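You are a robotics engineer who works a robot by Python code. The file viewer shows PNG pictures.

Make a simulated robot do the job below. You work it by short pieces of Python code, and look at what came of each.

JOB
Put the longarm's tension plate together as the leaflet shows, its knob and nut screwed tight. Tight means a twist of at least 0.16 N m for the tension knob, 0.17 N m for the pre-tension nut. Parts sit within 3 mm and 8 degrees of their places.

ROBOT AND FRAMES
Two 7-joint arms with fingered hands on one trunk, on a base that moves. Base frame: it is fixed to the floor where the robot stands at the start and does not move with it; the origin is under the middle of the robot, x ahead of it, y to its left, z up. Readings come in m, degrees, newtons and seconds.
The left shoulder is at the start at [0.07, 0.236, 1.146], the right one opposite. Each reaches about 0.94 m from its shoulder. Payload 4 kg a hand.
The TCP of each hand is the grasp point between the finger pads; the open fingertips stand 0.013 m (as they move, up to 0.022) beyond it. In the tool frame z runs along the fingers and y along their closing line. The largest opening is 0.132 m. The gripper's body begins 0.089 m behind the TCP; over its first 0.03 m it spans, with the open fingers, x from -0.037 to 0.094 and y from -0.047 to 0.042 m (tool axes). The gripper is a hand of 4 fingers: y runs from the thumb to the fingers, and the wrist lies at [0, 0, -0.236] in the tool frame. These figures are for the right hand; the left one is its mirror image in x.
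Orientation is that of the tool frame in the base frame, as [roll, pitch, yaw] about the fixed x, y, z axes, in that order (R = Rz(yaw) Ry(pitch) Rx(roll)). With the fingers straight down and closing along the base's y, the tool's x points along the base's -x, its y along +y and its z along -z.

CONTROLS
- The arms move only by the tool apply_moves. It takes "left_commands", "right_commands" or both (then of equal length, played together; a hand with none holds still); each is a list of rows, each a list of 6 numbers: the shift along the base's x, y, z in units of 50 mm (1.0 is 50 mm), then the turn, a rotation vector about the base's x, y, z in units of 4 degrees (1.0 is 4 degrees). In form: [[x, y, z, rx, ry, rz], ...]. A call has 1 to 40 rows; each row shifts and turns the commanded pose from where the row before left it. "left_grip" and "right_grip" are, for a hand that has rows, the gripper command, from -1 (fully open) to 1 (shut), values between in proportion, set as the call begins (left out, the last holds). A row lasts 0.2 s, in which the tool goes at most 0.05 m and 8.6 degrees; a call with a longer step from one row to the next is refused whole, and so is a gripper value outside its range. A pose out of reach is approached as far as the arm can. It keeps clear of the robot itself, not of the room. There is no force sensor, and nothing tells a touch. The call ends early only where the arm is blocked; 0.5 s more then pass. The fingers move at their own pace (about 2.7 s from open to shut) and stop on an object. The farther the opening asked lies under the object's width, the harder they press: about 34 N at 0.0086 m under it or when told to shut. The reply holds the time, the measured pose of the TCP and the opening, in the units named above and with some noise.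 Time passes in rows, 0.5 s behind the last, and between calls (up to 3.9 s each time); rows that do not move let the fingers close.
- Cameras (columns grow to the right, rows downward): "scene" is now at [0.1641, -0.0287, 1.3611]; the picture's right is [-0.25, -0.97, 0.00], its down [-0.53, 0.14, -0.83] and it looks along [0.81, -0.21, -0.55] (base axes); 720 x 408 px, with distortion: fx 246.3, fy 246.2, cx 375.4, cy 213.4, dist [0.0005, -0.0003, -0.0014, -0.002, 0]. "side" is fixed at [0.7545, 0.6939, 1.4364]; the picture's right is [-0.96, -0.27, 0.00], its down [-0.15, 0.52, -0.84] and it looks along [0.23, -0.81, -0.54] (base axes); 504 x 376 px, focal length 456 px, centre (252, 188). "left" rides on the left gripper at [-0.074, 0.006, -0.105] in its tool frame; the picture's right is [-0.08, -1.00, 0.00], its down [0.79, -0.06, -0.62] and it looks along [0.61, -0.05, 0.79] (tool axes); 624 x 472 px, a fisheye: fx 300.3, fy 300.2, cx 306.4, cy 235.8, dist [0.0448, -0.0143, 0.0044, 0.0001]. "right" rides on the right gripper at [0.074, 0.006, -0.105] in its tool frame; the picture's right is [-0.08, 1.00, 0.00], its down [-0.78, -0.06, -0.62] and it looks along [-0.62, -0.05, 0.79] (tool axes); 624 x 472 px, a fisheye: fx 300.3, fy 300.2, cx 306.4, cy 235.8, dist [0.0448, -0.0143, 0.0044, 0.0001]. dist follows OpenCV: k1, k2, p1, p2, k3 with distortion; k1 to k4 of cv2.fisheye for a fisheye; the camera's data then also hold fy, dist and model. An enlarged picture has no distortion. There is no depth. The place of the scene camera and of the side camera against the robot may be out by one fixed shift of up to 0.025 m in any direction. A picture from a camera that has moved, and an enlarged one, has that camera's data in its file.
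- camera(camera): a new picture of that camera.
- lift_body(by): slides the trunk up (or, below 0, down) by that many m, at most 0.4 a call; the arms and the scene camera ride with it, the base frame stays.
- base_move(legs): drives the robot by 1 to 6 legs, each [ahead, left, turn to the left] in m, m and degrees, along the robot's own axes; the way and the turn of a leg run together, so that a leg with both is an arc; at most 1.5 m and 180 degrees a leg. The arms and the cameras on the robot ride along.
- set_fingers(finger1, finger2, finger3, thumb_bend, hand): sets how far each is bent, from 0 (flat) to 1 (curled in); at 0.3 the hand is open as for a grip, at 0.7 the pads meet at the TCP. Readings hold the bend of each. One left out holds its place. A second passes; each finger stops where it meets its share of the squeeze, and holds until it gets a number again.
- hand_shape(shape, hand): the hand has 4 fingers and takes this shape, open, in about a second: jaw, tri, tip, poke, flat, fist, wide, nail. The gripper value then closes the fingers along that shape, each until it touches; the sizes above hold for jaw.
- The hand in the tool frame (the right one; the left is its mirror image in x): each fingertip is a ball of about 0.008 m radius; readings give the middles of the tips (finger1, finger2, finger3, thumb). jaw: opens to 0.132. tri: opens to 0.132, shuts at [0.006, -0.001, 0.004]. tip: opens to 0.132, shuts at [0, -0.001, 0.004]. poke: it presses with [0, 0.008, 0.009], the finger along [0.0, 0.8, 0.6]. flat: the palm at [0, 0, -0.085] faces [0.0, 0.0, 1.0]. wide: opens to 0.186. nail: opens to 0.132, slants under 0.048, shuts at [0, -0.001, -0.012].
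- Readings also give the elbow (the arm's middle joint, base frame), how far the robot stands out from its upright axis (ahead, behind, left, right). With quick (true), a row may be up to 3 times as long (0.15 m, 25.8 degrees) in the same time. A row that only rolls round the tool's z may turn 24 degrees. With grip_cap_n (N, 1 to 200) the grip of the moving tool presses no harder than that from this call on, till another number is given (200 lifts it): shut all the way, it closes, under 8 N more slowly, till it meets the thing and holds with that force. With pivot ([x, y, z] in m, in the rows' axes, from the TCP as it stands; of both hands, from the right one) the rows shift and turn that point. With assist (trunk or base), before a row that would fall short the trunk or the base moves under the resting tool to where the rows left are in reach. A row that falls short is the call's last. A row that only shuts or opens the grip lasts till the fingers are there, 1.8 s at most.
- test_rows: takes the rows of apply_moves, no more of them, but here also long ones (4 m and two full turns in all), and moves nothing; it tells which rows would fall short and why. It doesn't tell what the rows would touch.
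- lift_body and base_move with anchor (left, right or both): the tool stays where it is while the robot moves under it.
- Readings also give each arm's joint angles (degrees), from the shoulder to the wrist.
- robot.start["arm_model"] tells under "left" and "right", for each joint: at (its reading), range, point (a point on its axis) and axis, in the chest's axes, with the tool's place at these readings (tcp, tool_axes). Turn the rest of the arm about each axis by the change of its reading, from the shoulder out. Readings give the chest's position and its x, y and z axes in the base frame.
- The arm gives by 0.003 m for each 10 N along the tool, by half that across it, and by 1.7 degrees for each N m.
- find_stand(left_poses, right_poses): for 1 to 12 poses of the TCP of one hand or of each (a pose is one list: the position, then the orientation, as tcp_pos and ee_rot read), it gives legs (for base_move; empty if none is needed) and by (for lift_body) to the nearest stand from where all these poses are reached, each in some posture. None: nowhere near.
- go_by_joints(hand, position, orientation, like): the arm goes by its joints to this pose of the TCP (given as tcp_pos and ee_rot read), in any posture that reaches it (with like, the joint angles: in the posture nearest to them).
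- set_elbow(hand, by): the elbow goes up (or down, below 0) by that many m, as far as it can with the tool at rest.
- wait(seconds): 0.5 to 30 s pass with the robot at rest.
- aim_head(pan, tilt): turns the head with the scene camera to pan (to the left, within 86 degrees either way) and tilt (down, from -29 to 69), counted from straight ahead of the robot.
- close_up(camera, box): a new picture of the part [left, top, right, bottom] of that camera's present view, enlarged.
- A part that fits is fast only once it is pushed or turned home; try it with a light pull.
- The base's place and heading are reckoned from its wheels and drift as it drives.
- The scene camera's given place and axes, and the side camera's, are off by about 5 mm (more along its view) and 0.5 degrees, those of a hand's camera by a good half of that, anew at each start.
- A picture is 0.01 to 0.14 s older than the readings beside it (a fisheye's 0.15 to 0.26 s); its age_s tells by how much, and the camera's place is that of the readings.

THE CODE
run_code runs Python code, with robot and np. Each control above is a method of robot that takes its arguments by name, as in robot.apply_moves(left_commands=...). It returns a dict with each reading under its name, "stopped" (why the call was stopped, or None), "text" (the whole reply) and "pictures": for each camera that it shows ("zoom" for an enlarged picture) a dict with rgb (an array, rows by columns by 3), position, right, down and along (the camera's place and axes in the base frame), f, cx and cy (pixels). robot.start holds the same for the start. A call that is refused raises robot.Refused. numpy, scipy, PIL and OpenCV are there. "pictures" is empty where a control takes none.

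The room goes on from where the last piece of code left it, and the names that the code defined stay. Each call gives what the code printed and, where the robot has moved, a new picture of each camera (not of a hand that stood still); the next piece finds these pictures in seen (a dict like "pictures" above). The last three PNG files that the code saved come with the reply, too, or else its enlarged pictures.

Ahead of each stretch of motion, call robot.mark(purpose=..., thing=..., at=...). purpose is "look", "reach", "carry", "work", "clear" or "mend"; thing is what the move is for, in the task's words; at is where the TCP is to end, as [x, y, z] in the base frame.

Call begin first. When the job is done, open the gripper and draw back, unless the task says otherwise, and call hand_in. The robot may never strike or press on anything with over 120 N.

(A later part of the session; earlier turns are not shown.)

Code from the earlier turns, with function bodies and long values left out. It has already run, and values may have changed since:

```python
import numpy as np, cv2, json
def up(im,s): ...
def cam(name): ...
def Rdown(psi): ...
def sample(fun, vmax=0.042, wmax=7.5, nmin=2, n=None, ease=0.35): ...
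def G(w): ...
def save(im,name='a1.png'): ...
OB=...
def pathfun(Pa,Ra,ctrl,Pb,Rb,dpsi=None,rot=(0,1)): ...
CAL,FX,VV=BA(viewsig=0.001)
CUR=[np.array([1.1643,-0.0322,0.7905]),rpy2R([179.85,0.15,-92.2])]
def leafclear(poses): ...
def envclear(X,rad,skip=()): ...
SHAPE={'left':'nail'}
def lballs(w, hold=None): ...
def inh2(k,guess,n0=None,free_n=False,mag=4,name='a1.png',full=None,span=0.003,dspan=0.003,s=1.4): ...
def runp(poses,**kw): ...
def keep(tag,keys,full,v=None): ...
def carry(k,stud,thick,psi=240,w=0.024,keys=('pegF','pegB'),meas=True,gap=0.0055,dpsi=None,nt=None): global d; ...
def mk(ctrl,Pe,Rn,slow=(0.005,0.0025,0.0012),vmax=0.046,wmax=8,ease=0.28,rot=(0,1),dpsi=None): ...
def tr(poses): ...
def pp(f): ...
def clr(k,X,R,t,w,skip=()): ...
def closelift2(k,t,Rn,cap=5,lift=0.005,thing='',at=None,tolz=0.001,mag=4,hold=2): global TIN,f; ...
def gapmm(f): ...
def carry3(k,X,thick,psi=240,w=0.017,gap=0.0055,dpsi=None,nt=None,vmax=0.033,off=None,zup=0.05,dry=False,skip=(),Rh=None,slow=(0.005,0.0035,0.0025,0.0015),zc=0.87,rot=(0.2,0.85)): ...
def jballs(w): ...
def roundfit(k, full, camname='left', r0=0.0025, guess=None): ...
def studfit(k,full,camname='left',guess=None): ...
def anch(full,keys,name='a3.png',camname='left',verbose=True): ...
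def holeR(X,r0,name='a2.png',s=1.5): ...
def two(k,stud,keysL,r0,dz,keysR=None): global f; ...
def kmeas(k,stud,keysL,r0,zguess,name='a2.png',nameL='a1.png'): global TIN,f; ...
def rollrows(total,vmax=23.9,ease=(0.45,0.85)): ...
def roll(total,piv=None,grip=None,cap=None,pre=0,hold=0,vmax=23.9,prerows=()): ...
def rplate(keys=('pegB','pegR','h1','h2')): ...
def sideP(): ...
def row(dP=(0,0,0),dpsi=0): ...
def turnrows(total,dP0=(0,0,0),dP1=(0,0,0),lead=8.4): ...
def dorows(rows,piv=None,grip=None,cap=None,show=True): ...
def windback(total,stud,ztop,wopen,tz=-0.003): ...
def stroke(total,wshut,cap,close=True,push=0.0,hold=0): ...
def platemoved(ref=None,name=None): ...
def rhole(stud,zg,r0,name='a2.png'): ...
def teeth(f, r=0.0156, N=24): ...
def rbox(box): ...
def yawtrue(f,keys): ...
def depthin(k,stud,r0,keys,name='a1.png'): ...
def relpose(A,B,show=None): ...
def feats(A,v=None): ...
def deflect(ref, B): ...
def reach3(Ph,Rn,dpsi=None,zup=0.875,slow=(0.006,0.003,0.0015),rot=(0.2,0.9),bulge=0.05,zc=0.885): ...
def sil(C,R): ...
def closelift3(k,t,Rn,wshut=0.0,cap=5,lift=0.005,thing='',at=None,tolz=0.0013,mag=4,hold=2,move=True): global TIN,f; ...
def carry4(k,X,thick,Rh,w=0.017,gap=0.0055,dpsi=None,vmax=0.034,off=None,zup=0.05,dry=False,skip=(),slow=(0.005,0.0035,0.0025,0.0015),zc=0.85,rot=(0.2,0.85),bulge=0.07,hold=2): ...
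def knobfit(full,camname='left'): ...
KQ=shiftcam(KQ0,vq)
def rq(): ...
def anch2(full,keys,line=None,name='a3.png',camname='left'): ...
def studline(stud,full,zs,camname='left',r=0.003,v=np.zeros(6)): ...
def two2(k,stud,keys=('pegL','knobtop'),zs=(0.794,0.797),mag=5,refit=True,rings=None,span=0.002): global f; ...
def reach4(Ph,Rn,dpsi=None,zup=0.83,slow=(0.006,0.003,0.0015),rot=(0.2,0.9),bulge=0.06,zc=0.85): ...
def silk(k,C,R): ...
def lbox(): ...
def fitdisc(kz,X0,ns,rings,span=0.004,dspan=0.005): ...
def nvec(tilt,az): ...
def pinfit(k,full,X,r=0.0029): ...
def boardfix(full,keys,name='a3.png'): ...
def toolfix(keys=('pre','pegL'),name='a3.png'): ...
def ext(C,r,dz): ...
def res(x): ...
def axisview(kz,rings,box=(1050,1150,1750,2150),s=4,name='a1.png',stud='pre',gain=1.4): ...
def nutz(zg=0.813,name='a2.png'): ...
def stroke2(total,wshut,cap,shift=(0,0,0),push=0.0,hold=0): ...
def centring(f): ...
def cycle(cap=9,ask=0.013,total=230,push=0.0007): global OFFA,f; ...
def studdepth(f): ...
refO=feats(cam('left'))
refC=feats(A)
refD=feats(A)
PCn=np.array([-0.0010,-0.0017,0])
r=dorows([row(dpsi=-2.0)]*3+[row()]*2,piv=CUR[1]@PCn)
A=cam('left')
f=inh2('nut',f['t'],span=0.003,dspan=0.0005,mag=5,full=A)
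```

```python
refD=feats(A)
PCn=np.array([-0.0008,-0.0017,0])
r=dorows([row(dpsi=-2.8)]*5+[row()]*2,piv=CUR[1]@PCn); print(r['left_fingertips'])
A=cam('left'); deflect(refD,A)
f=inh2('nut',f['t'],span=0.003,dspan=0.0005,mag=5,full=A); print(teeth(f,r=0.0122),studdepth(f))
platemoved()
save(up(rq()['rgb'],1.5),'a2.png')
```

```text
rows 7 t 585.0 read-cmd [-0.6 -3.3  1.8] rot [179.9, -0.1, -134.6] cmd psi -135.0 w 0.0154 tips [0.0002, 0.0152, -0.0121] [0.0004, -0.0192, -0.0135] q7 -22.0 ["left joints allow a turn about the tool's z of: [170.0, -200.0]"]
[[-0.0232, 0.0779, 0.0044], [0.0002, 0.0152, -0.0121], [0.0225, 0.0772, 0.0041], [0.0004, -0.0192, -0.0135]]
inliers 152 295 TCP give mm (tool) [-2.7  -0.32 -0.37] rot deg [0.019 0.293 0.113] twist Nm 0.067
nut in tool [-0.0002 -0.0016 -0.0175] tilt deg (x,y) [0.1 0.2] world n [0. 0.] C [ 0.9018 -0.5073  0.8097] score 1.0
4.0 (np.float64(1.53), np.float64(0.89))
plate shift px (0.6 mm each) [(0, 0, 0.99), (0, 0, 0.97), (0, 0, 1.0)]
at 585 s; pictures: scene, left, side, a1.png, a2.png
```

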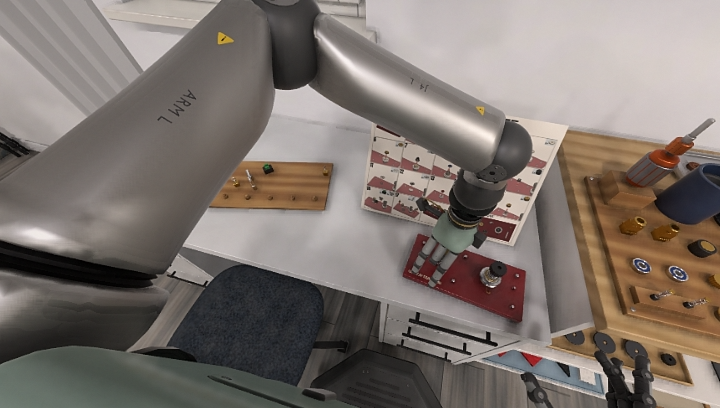

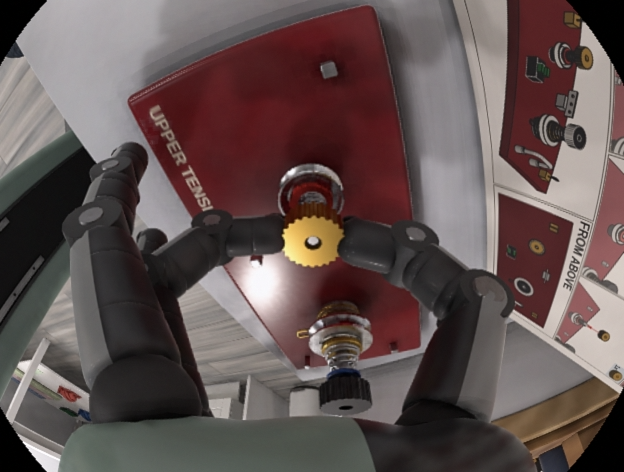

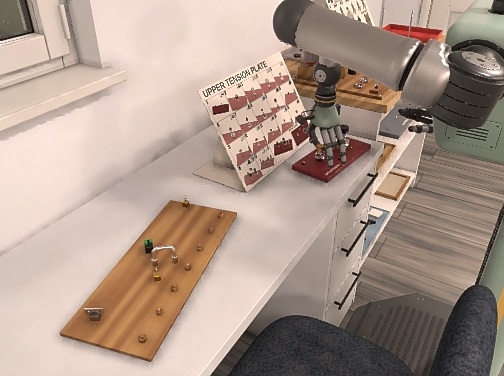

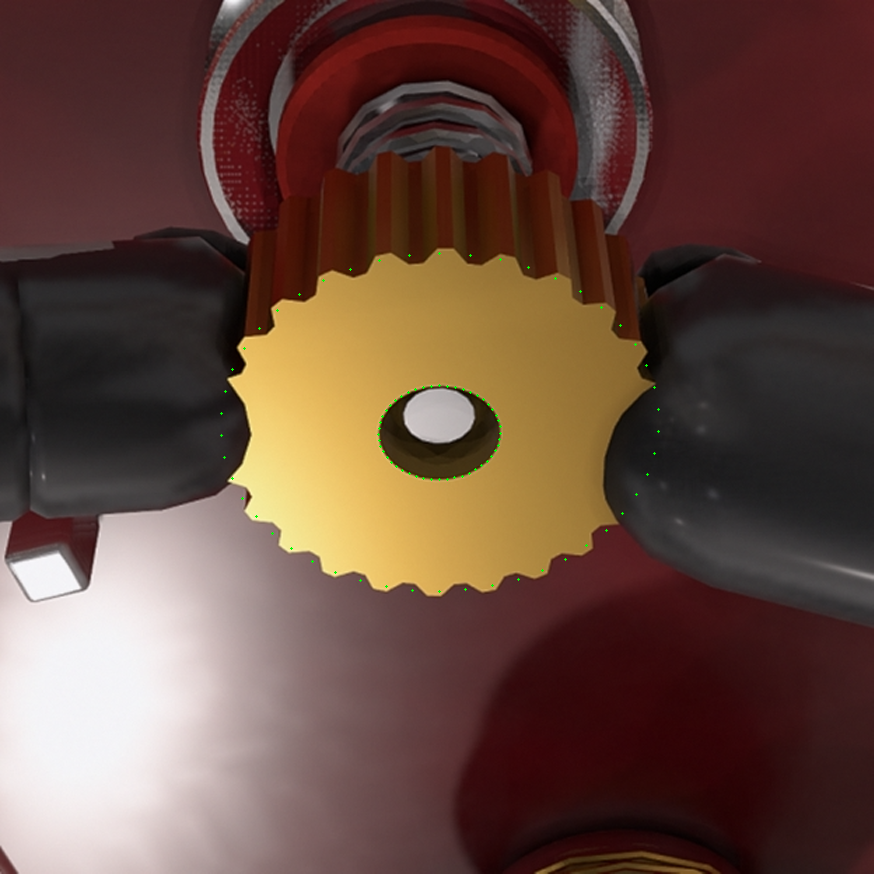

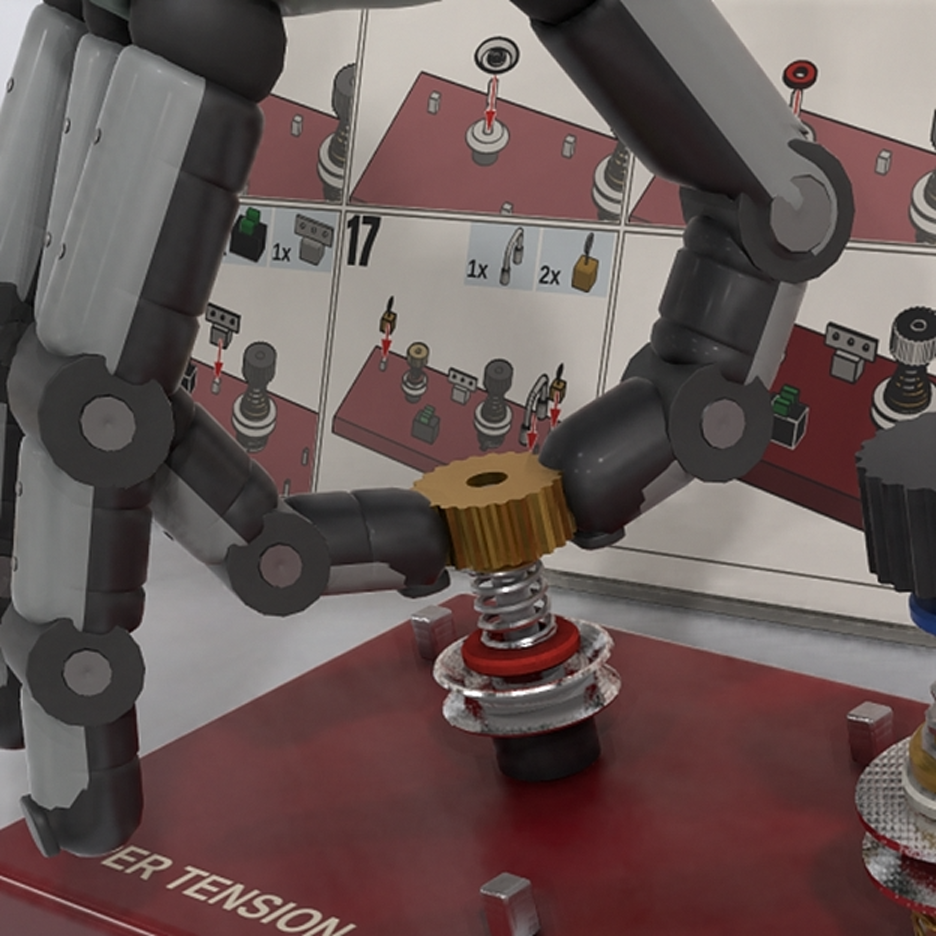

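```python
A=cam('left'); refE=feats(A); LB0=lbox(); rq0=rq(); phL=teeth(f,r=0.0122)
robot.mark(purpose='clear',thing='pre-tension nut',at=[float(x) for x in CUR[0]])
r=dorows([row(),row(),row()],grip=G(0.036))
B=cam('left'); deflect(refE,B); deflect(refE,cam('left'))
f=inh2('nut',f['t'],span=0.003,dspan=0.0005,mag=5,full=B); print('teeth loaded, free',phL,teeth(f,r=0.0122),studdepth(f))
rq1=rq()
save(np.hstack([up(rq0['rgb'][280:400,250:410],4),up(rq1['rgb'][280:400,250:410],4)]),'a2.png')
```

```text
rows 3 t 587.1 read-cmd [ 0.6 -2.8  0.9] rot [180.0, 0.1, -134.9] cmd psi -135.0 w 0.0359 tips [0.0008, 0.0271, -0.0109] [0.0, -0.0281, -0.0124] q7 -22.1 ["left joints allow a turn about the tool's z of: [170.0, -200.0]"]
inliers 246 495 TCP give mm (tool) [-1.62  0.46 -0.48] rot deg [-0.011 -0.068 -0.224] twist Nm -0.132
inliers 247 495 TCP give mm (tool) [-1.62  0.46 -0.48] rot deg [-0.01  -0.067 -0.224] twist Nm -0.132
nut in tool [ 0.0002 -0.0019 -0.0184] tilt deg (x,y) [0. 0.] world n [0. 0.] C [ 0.9025 -0.5066  0.8113] score 1.03
teeth loaded, free 4.0 5.12 (np.float64(1.58), np.float64(0.87))
at 587 s; pictures: scene, right, left, side, a1.png, a2.png
```

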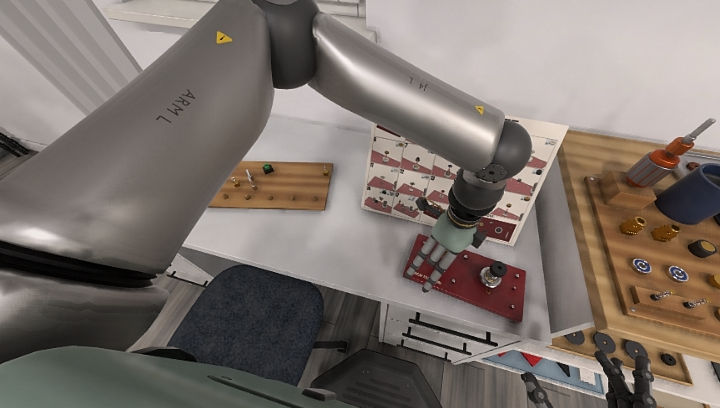

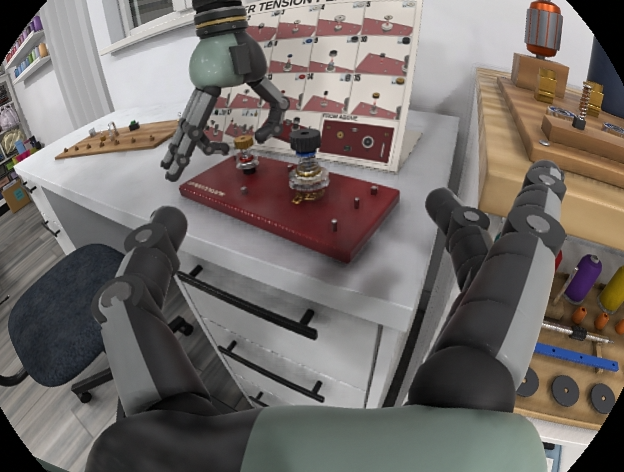

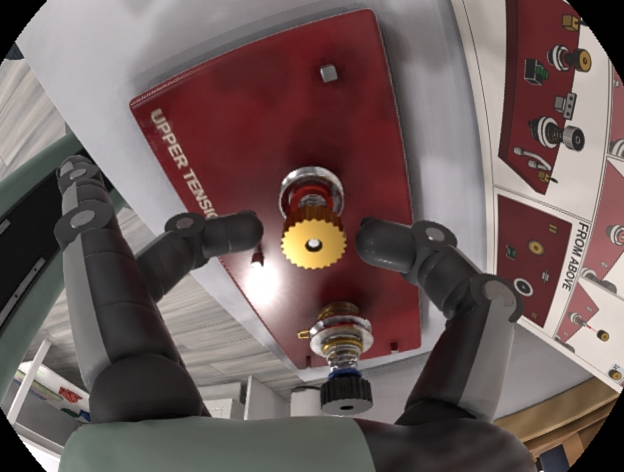

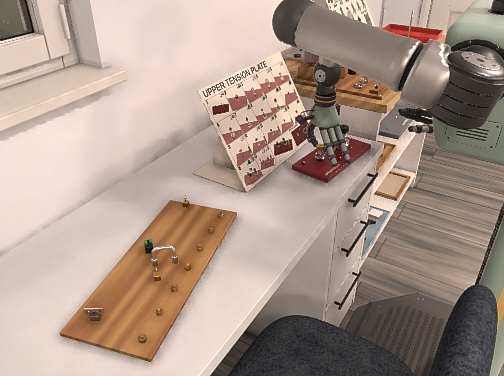

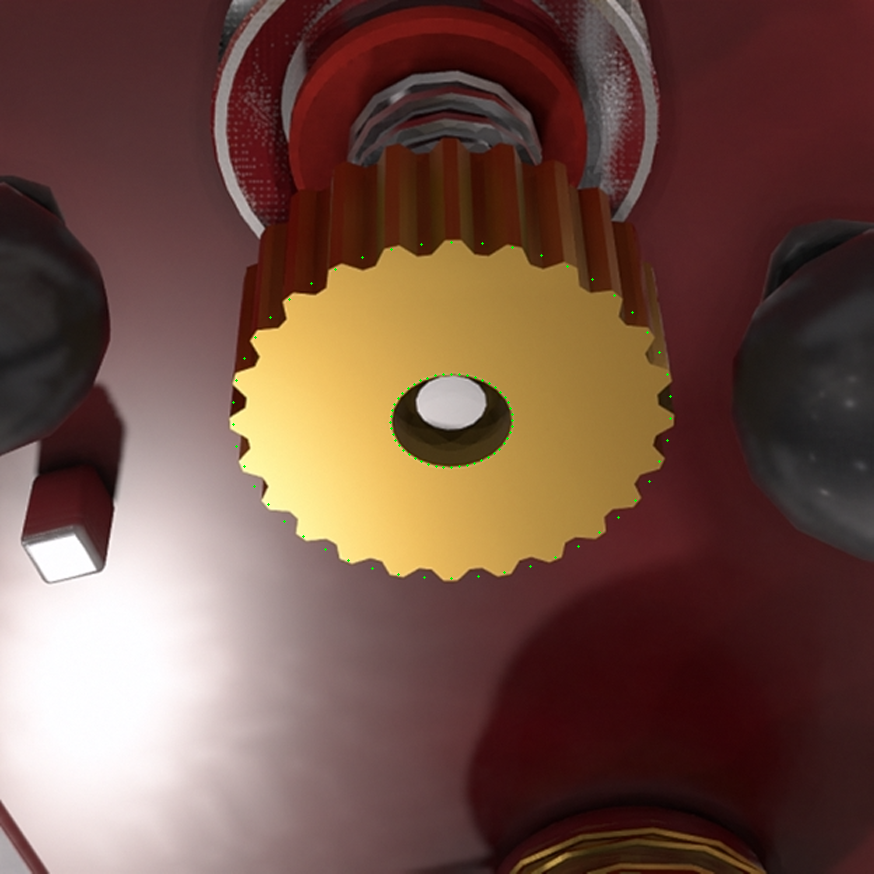

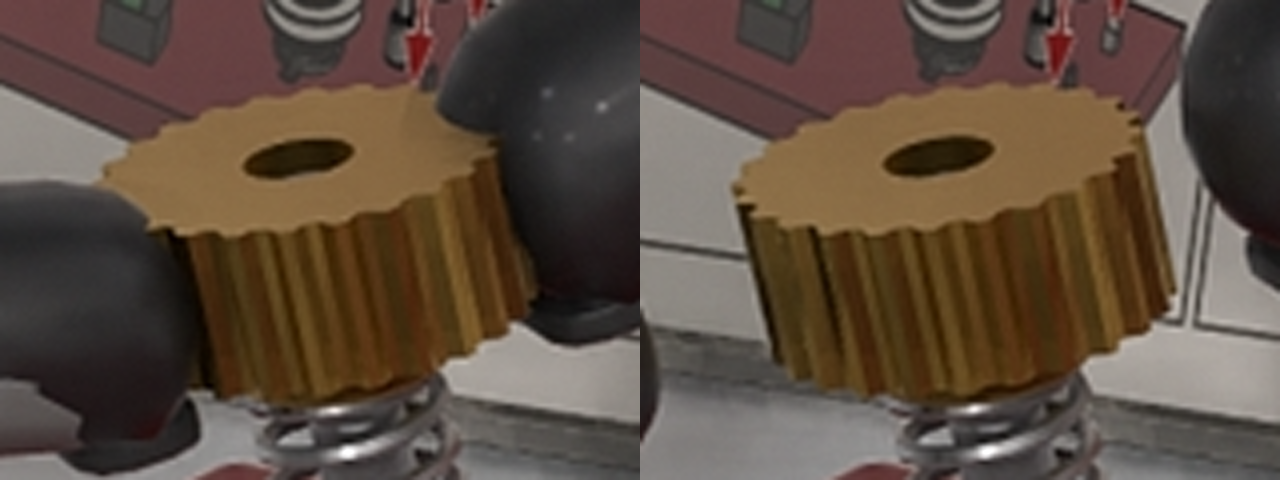

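```python
robot.mark(purpose='work',thing='pre-tension nut (final twist)',at=[float(CUR[0][0]),float(CUR[0][1]),0.809])
# true offset of the hand, from the nut's place in the picture
t_now=np.array([0.0002,-0.0019,-0.018]); Ptrue=np.r_[FX['pre'][:2],0.8097]-CUR[1]@t_now; OFFN=Ptrue-CUR[0]; print('true-cmd',OFFN*1e3)
SHAPE['left']='tip'
B=lballs(0.132); print(envclear(CUR[0]+B[:,:3]@CUR[1].T,B[:,3],()),leafclear([(CUR[0],CUR[1])]))
r=robot.hand_shape(shape='tip',hand='left'); print(r['stopped'],r['left_fingertips'])
PC=np.array([0.0,-0.001,0.0])
Rn=Rdown(245); Pn=np.r_[FX['pre'][:2],0.8097]-Rn@(PC+[0,0,-0.0005])-OFFN
poses=sample(pathfun(CUR[0],CUR[1],[],Pn,Rn),n=5,ease=0.3)
r=runp(poses,grip=G(0.036),hold=6)
f=inh2('nut',[0,-0.001,-0.0005],span=0.003,dspan=0.0005,mag=5); print(teeth(f,r=0.0122),r['left_fingertips'])
save(up(rq()['rgb'],1.5),'a2.png')
```

```text
true-cmd [-0.0078 -2.3722 -0.2   ]
(0.0154, 'plate') 0.078
None [[-0.0232, 0.102, -0.0123], [0.0008, 0.0734, 0.0062], [0.0226, 0.0962, -0.0068], [-0.0009, -0.0747, 0.0042]]
rows 11 t 590.7 stopped None P [ 0.9006 -0.5055  0.8102] err mm [-0.41 -0.9   0.75] rpy [-179.71    0.14 -114.98] w 0.0353 tips [0.0, 0.0251, 0.0061] [-0.0002, -0.0279, 0.004] q [102.8, 0.2, -108.5, 98.1, -70.0, 9.8, -3.0]
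nut in tool [-0.0003 -0.0016 -0.0009] tilt deg (x,y) [-0.1 -0.3] world n [0. 0.] C [ 0.9021 -0.5059  0.8111] score 0.97
0.33 [[-0.0232, 0.102, -0.0123], [0.0, 0.0251, 0.0061], [0.0235, 0.0983, -0.009], [-0.0002, -0.0279, 0.004]]
at 591 s; pictures: scene, left, side, a1.png, a2.png
```

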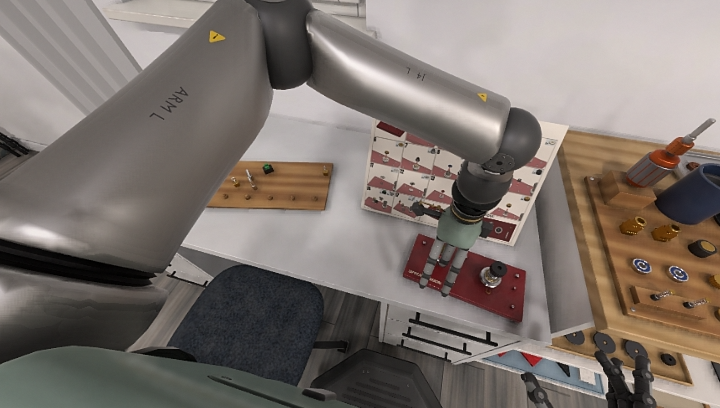

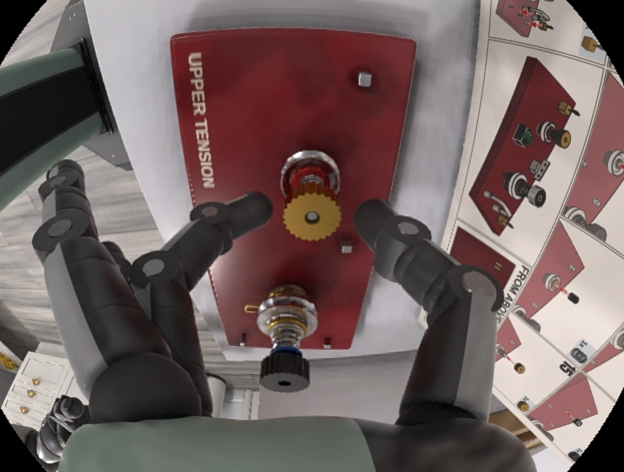

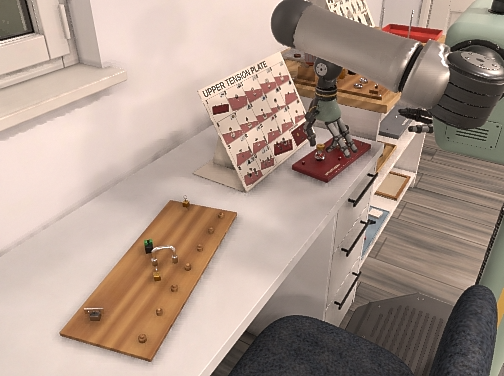

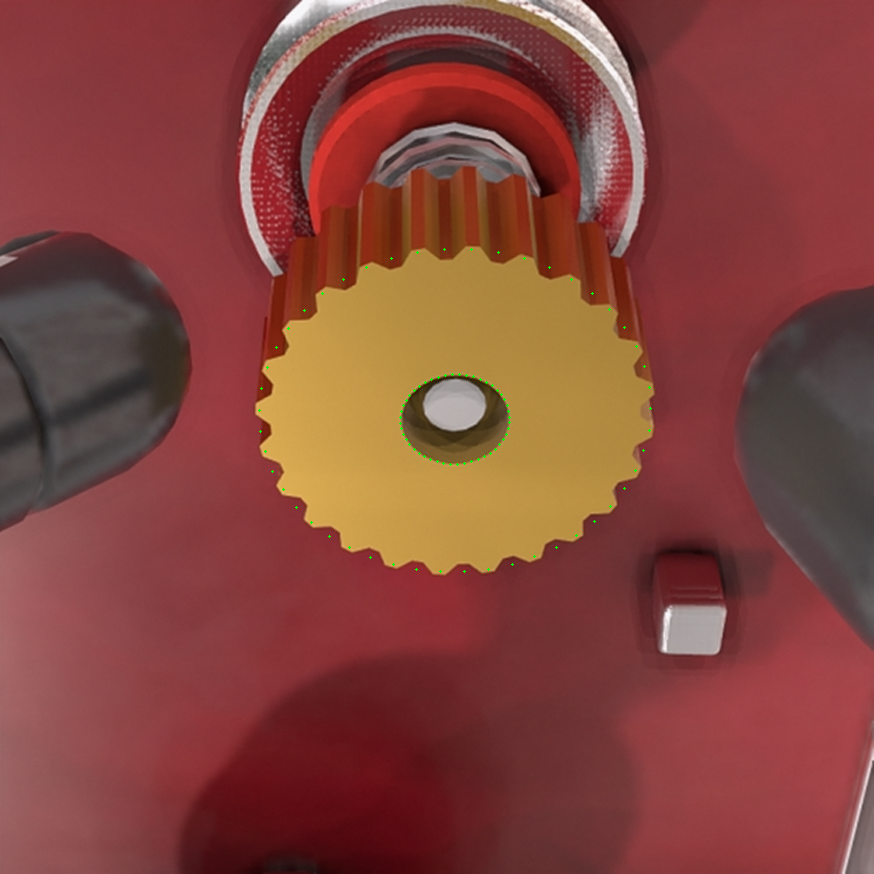

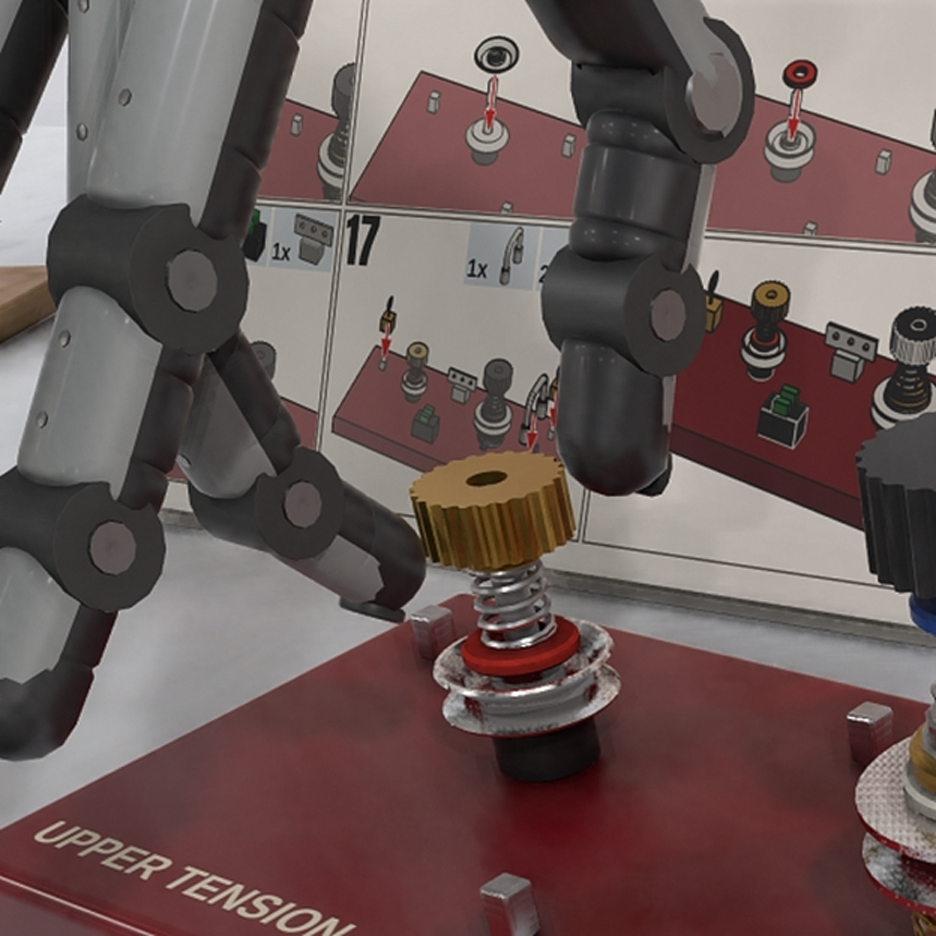

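```python
refO=feats(cam('left'))
r=dorows([row(),row()],grip=G(0.007),cap=34); print(r['left_fingertips'])
A=cam('left'); deflect(refO,A); refC=feats(A)
f=inh2('nut',f['t'],span=0.003,dspan=0.0005,mag=5,full=A,name='a3.png',s=1); ph=teeth(f,r=0.0122); print(ph)
if abs(f['t'][0])<0.002:
    PCn=np.r_[f['t'][:2],0]
    r=dorows([row(dpsi=-2.4)]*5+[row()]*1,piv=CUR[1]@PCn); print(r['left_fingertips'])
    A=cam('left'); deflect(refC,A)
    f=inh2('nut',f['t'],span=0.003,dspan=0.0005,mag=5,full=A); print(ph,teeth(f,r=0.0122))
platemoved()
save(up(rq()['rgb'],1.5),'a2.png')
```

```text
rows 2 t 592.2 read-cmd [ 0.1 -2.9  1.4] rot [-179.8, 0.0, -115.0] cmd psi -115.0 w 0.0213 tips [-0.0002, 0.016, 0.0032] [-0.0004, -0.0191, 0.0034] q7 -3.0 ["left joints allow a turn about the tool's z of: [190.0, -180.0]"]
[[-0.0225, 0.0883, -0.001], [-0.0002, 0.016, 0.0032], [0.0228, 0.0875, -0.0015], [-0.0004, -0.0191, 0.0034]]
inliers 265 439 TCP give mm (tool) [ 1.24 -0.72  1.05] rot deg [-0.014  0.047  0.032] twist Nm 0.019
nut in tool [-0.0006 -0.001  -0.0005] tilt deg (x,y) [ 0.1 -0.1] world n [0. 0.] C [ 0.902  -0.5068  0.8103] score 0.93
0.37
rows 6 t 593.6 read-cmd [-1.9 -5.6  0. ] rot [-179.8, -0.4, -126.6] cmd psi -127.0 w 0.0208 tips [-0.0002, 0.016, 0.0032] [0.0001, -0.0182, 0.0031] q7 -13.8 ["left joints allow a turn about the tool's z of: [170.0, -190.0]"]
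[[-0.0229, 0.0785, 0.0039], [-0.0002, 0.016, 0.0032], [0.0228, 0.0791, 0.0034], [0.0001, -0.0182, 0.0031]]
inliers 185 318 TCP give mm (tool) [ 2.13 -0.23 -0.09] rot deg [-0.236  0.217  0.628] twist Nm 0.369
nut in tool [-0.0022 -0.0011  0.0006] tilt deg (x,y) [ 0.4 -0.1] world n [0. 0.] C [ 0.9008 -0.5089  0.8097] score 0.94
0.37 -5.59
plate shift px (0.6 mm each) [(0, 0, 1.0), (0, 0, 0.98), (0, 0, 1.0)]
at 594 s; pictures: scene, left, side, a3.png, a1.png, a2.png
```

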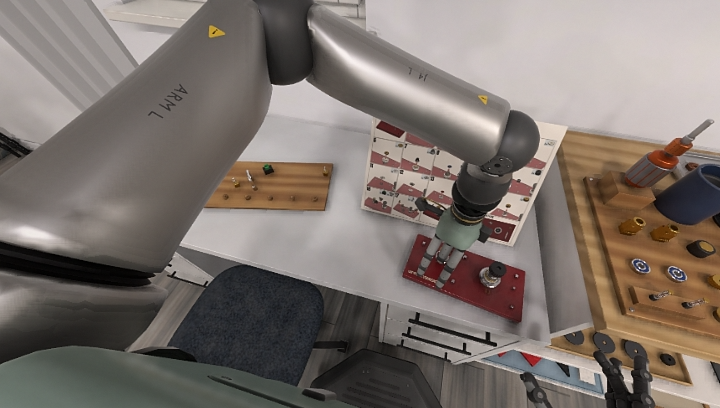

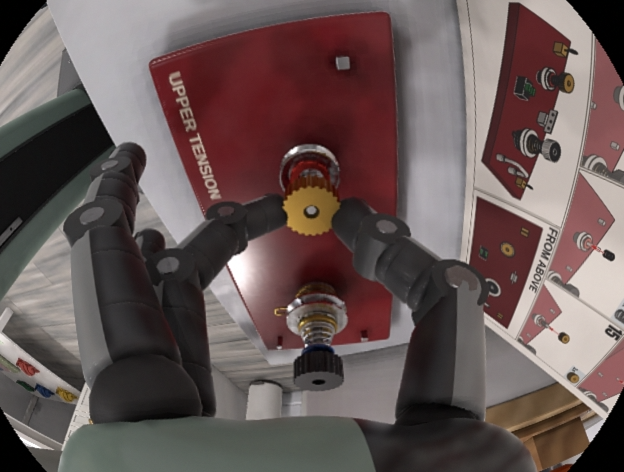

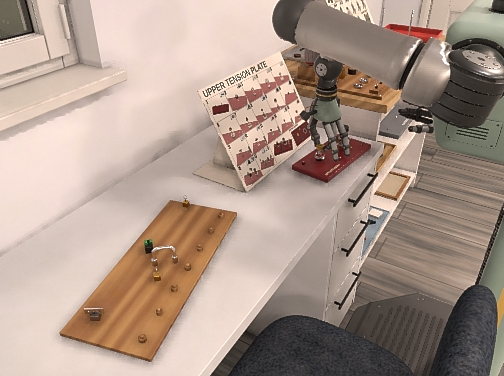

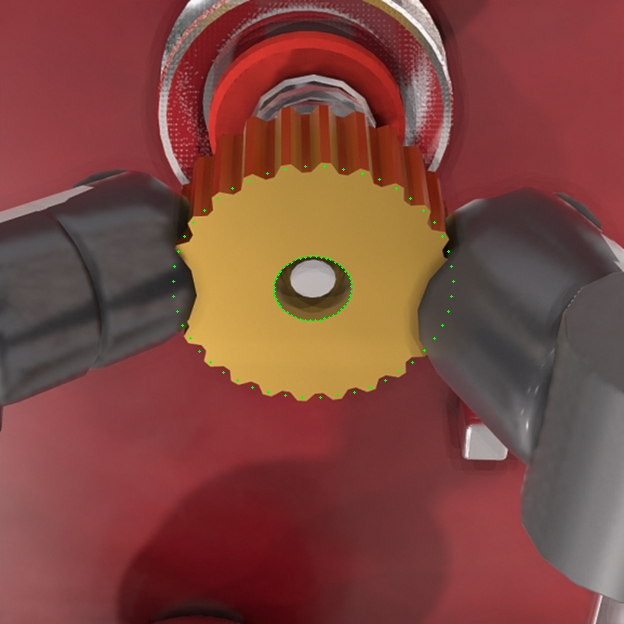

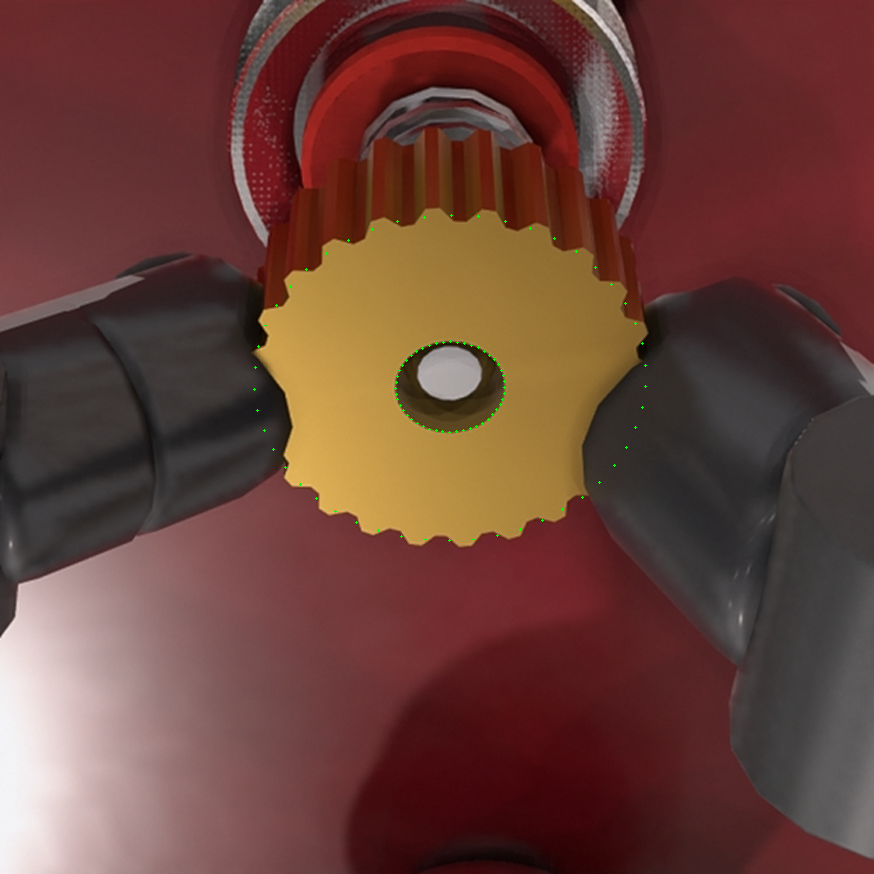

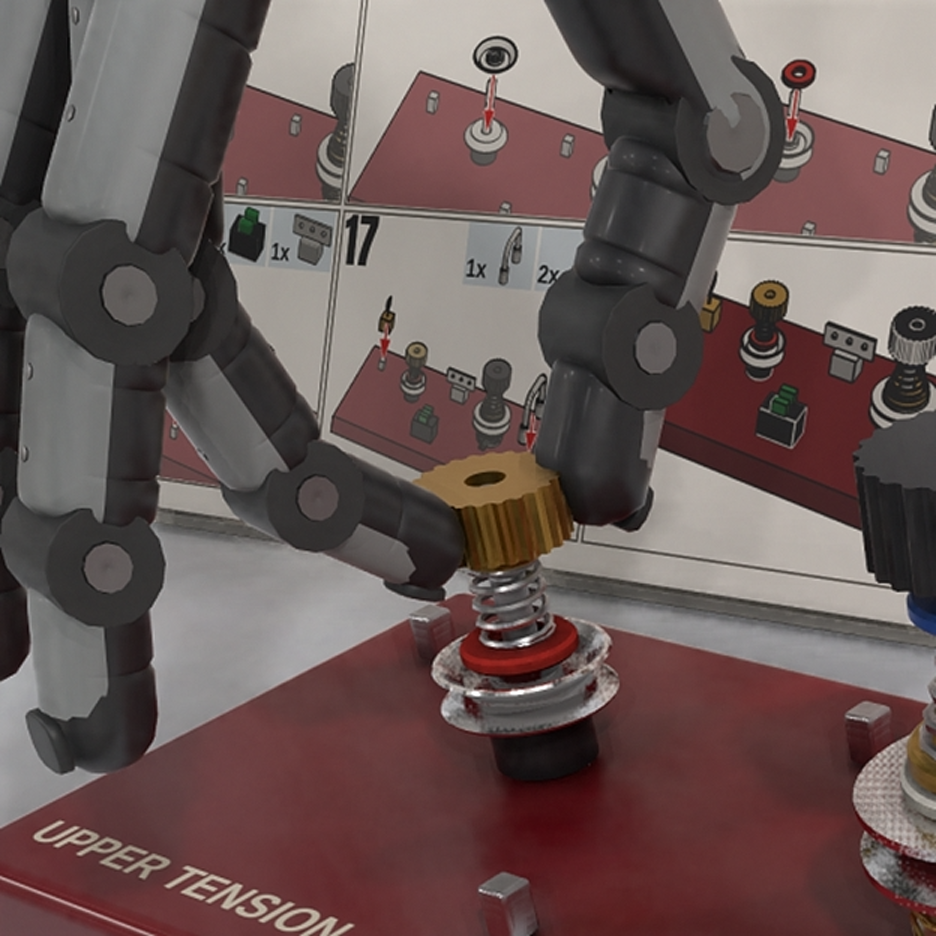

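```python
A=cam('left'); refE=feats(A); phL=teeth(f,r=0.0122); rq0=rq()
robot.mark(purpose='clear',thing='pre-tension nut',at=[float(x) for x in CUR[0]])
r=dorows([row(),row(),row()],grip=G(0.040))
B=cam('left'); deflect(refE,B)
f=inh2('nut',[0,-0.001,-0.0005],span=0.003,dspan=0.0005,mag=5,full=B); print('teeth loaded, free',phL,teeth(f,r=0.0122),studdepth(f))
rq1=rq(); print(rq0['cx']-KQ['cx'],rq1['cx']-KQ['cx'])
save(up(rq1['rgb'],1.5),'a2.png')
```

```text
rows 3 t 595.7 read-cmd [ 0.1 -1.3  1.4] rot [-179.9, 0.0, -126.8] cmd psi -127.0 w 0.0413 tips [-0.0001, 0.0285, 0.0045] [0.0004, -0.0297, 0.0031] q7 -14.1 ["left joints allow a turn about the tool's z of: [170.0, -190.0]"]
inliers 257 434 TCP give mm (tool) [-3.   -0.22 -1.17] rot deg [ 0.149 -0.297 -0.39 ] twist Nm -0.229
nut in tool [-0.0008 -0.0007 -0.0006] tilt deg (x,y) [ 0.2 -0.3] world n [0. 0.] C [ 0.903  -0.506   0.8115] score 1.01
teeth loaded, free -5.59 -3.45 (np.float64(1.63), np.float64(0.87))
-1.0 0.0
at 596 s; pictures: scene, left, side, a1.png, a2.png
```

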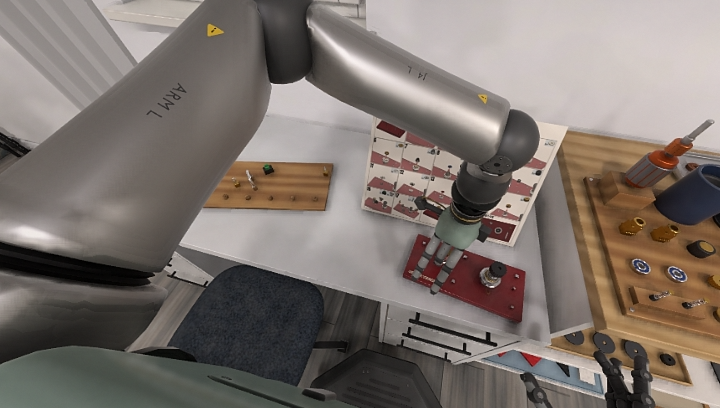

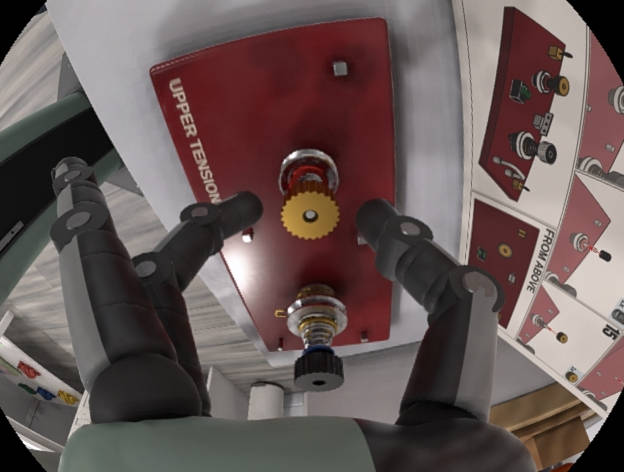

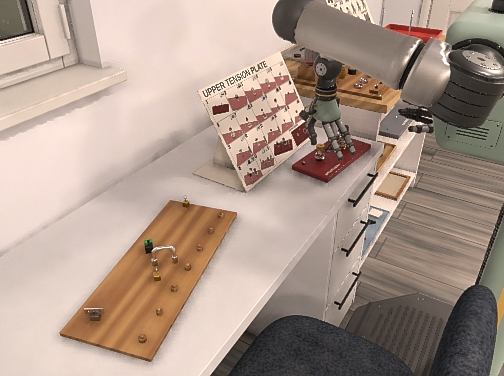

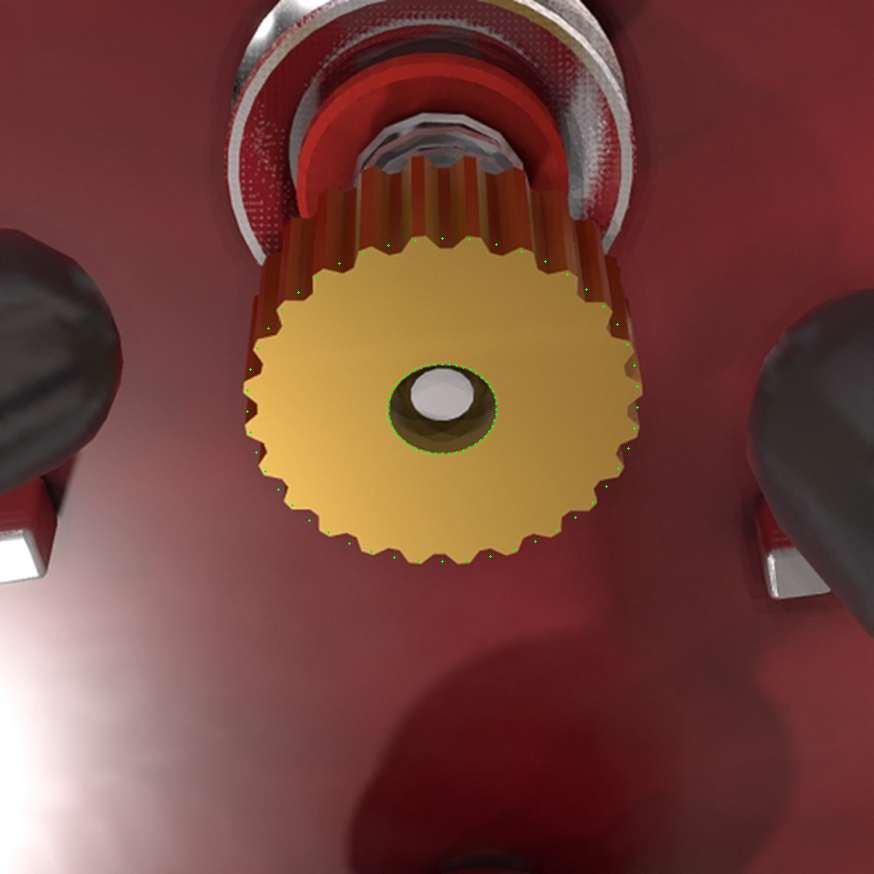

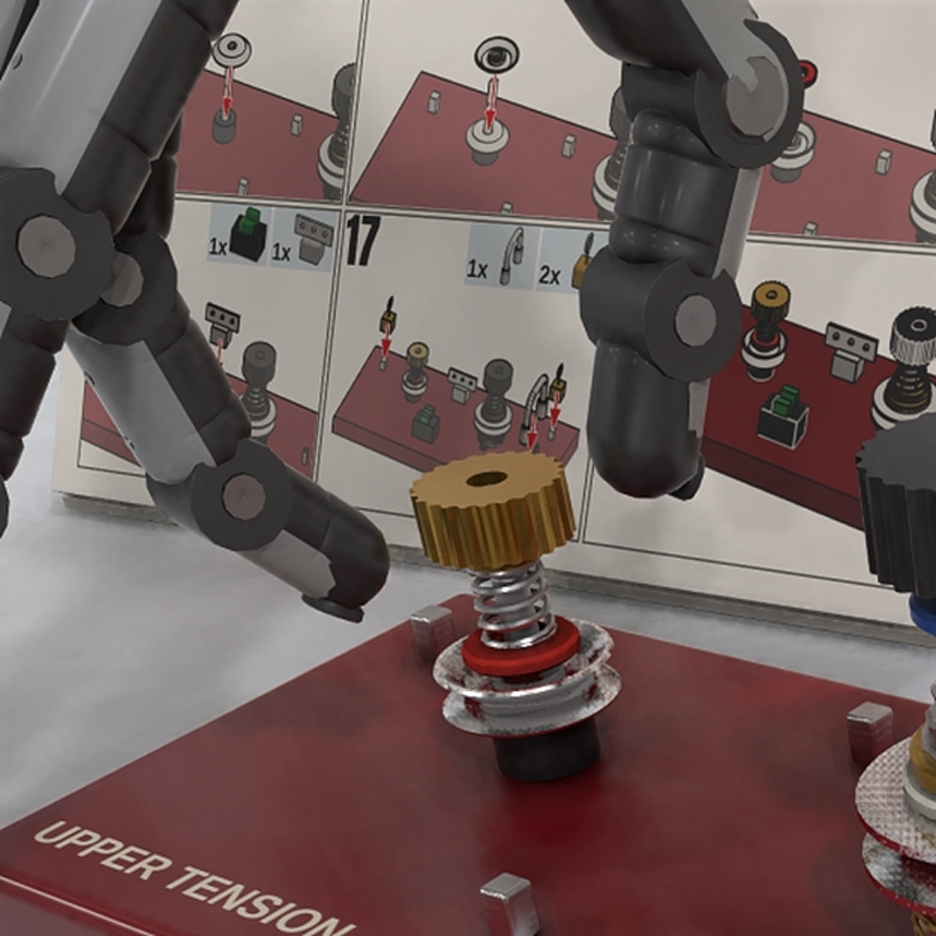

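```python
OB['pre']=[(FX['pre'][0],FX['pre'][1],0.0158,0.781),(FX['pre'][0],FX['pre'][1],0.0128,0.810)]
OB.pop('nut',None)
z=robot.close_up(camera='left',box=[455,0,600,145])['pictures']['zoom']; save(up(np.rot90(z['rgb'],1).copy(),1.5),'a1.png')
z=robot.close_up(camera='left',box=[455,190,585,320])['pictures']['zoom']; save(up(np.rot90(z['rgb'],1).copy(),1.5),'a2.png')
z=robot.close_up(camera='right',box=[190,100,294,160])['pictures']['zoom']; save(up(z['rgb'],2),'a3.png')
```

```text
at 596 s; pictures: a1.png, a2.png, a3.png
```

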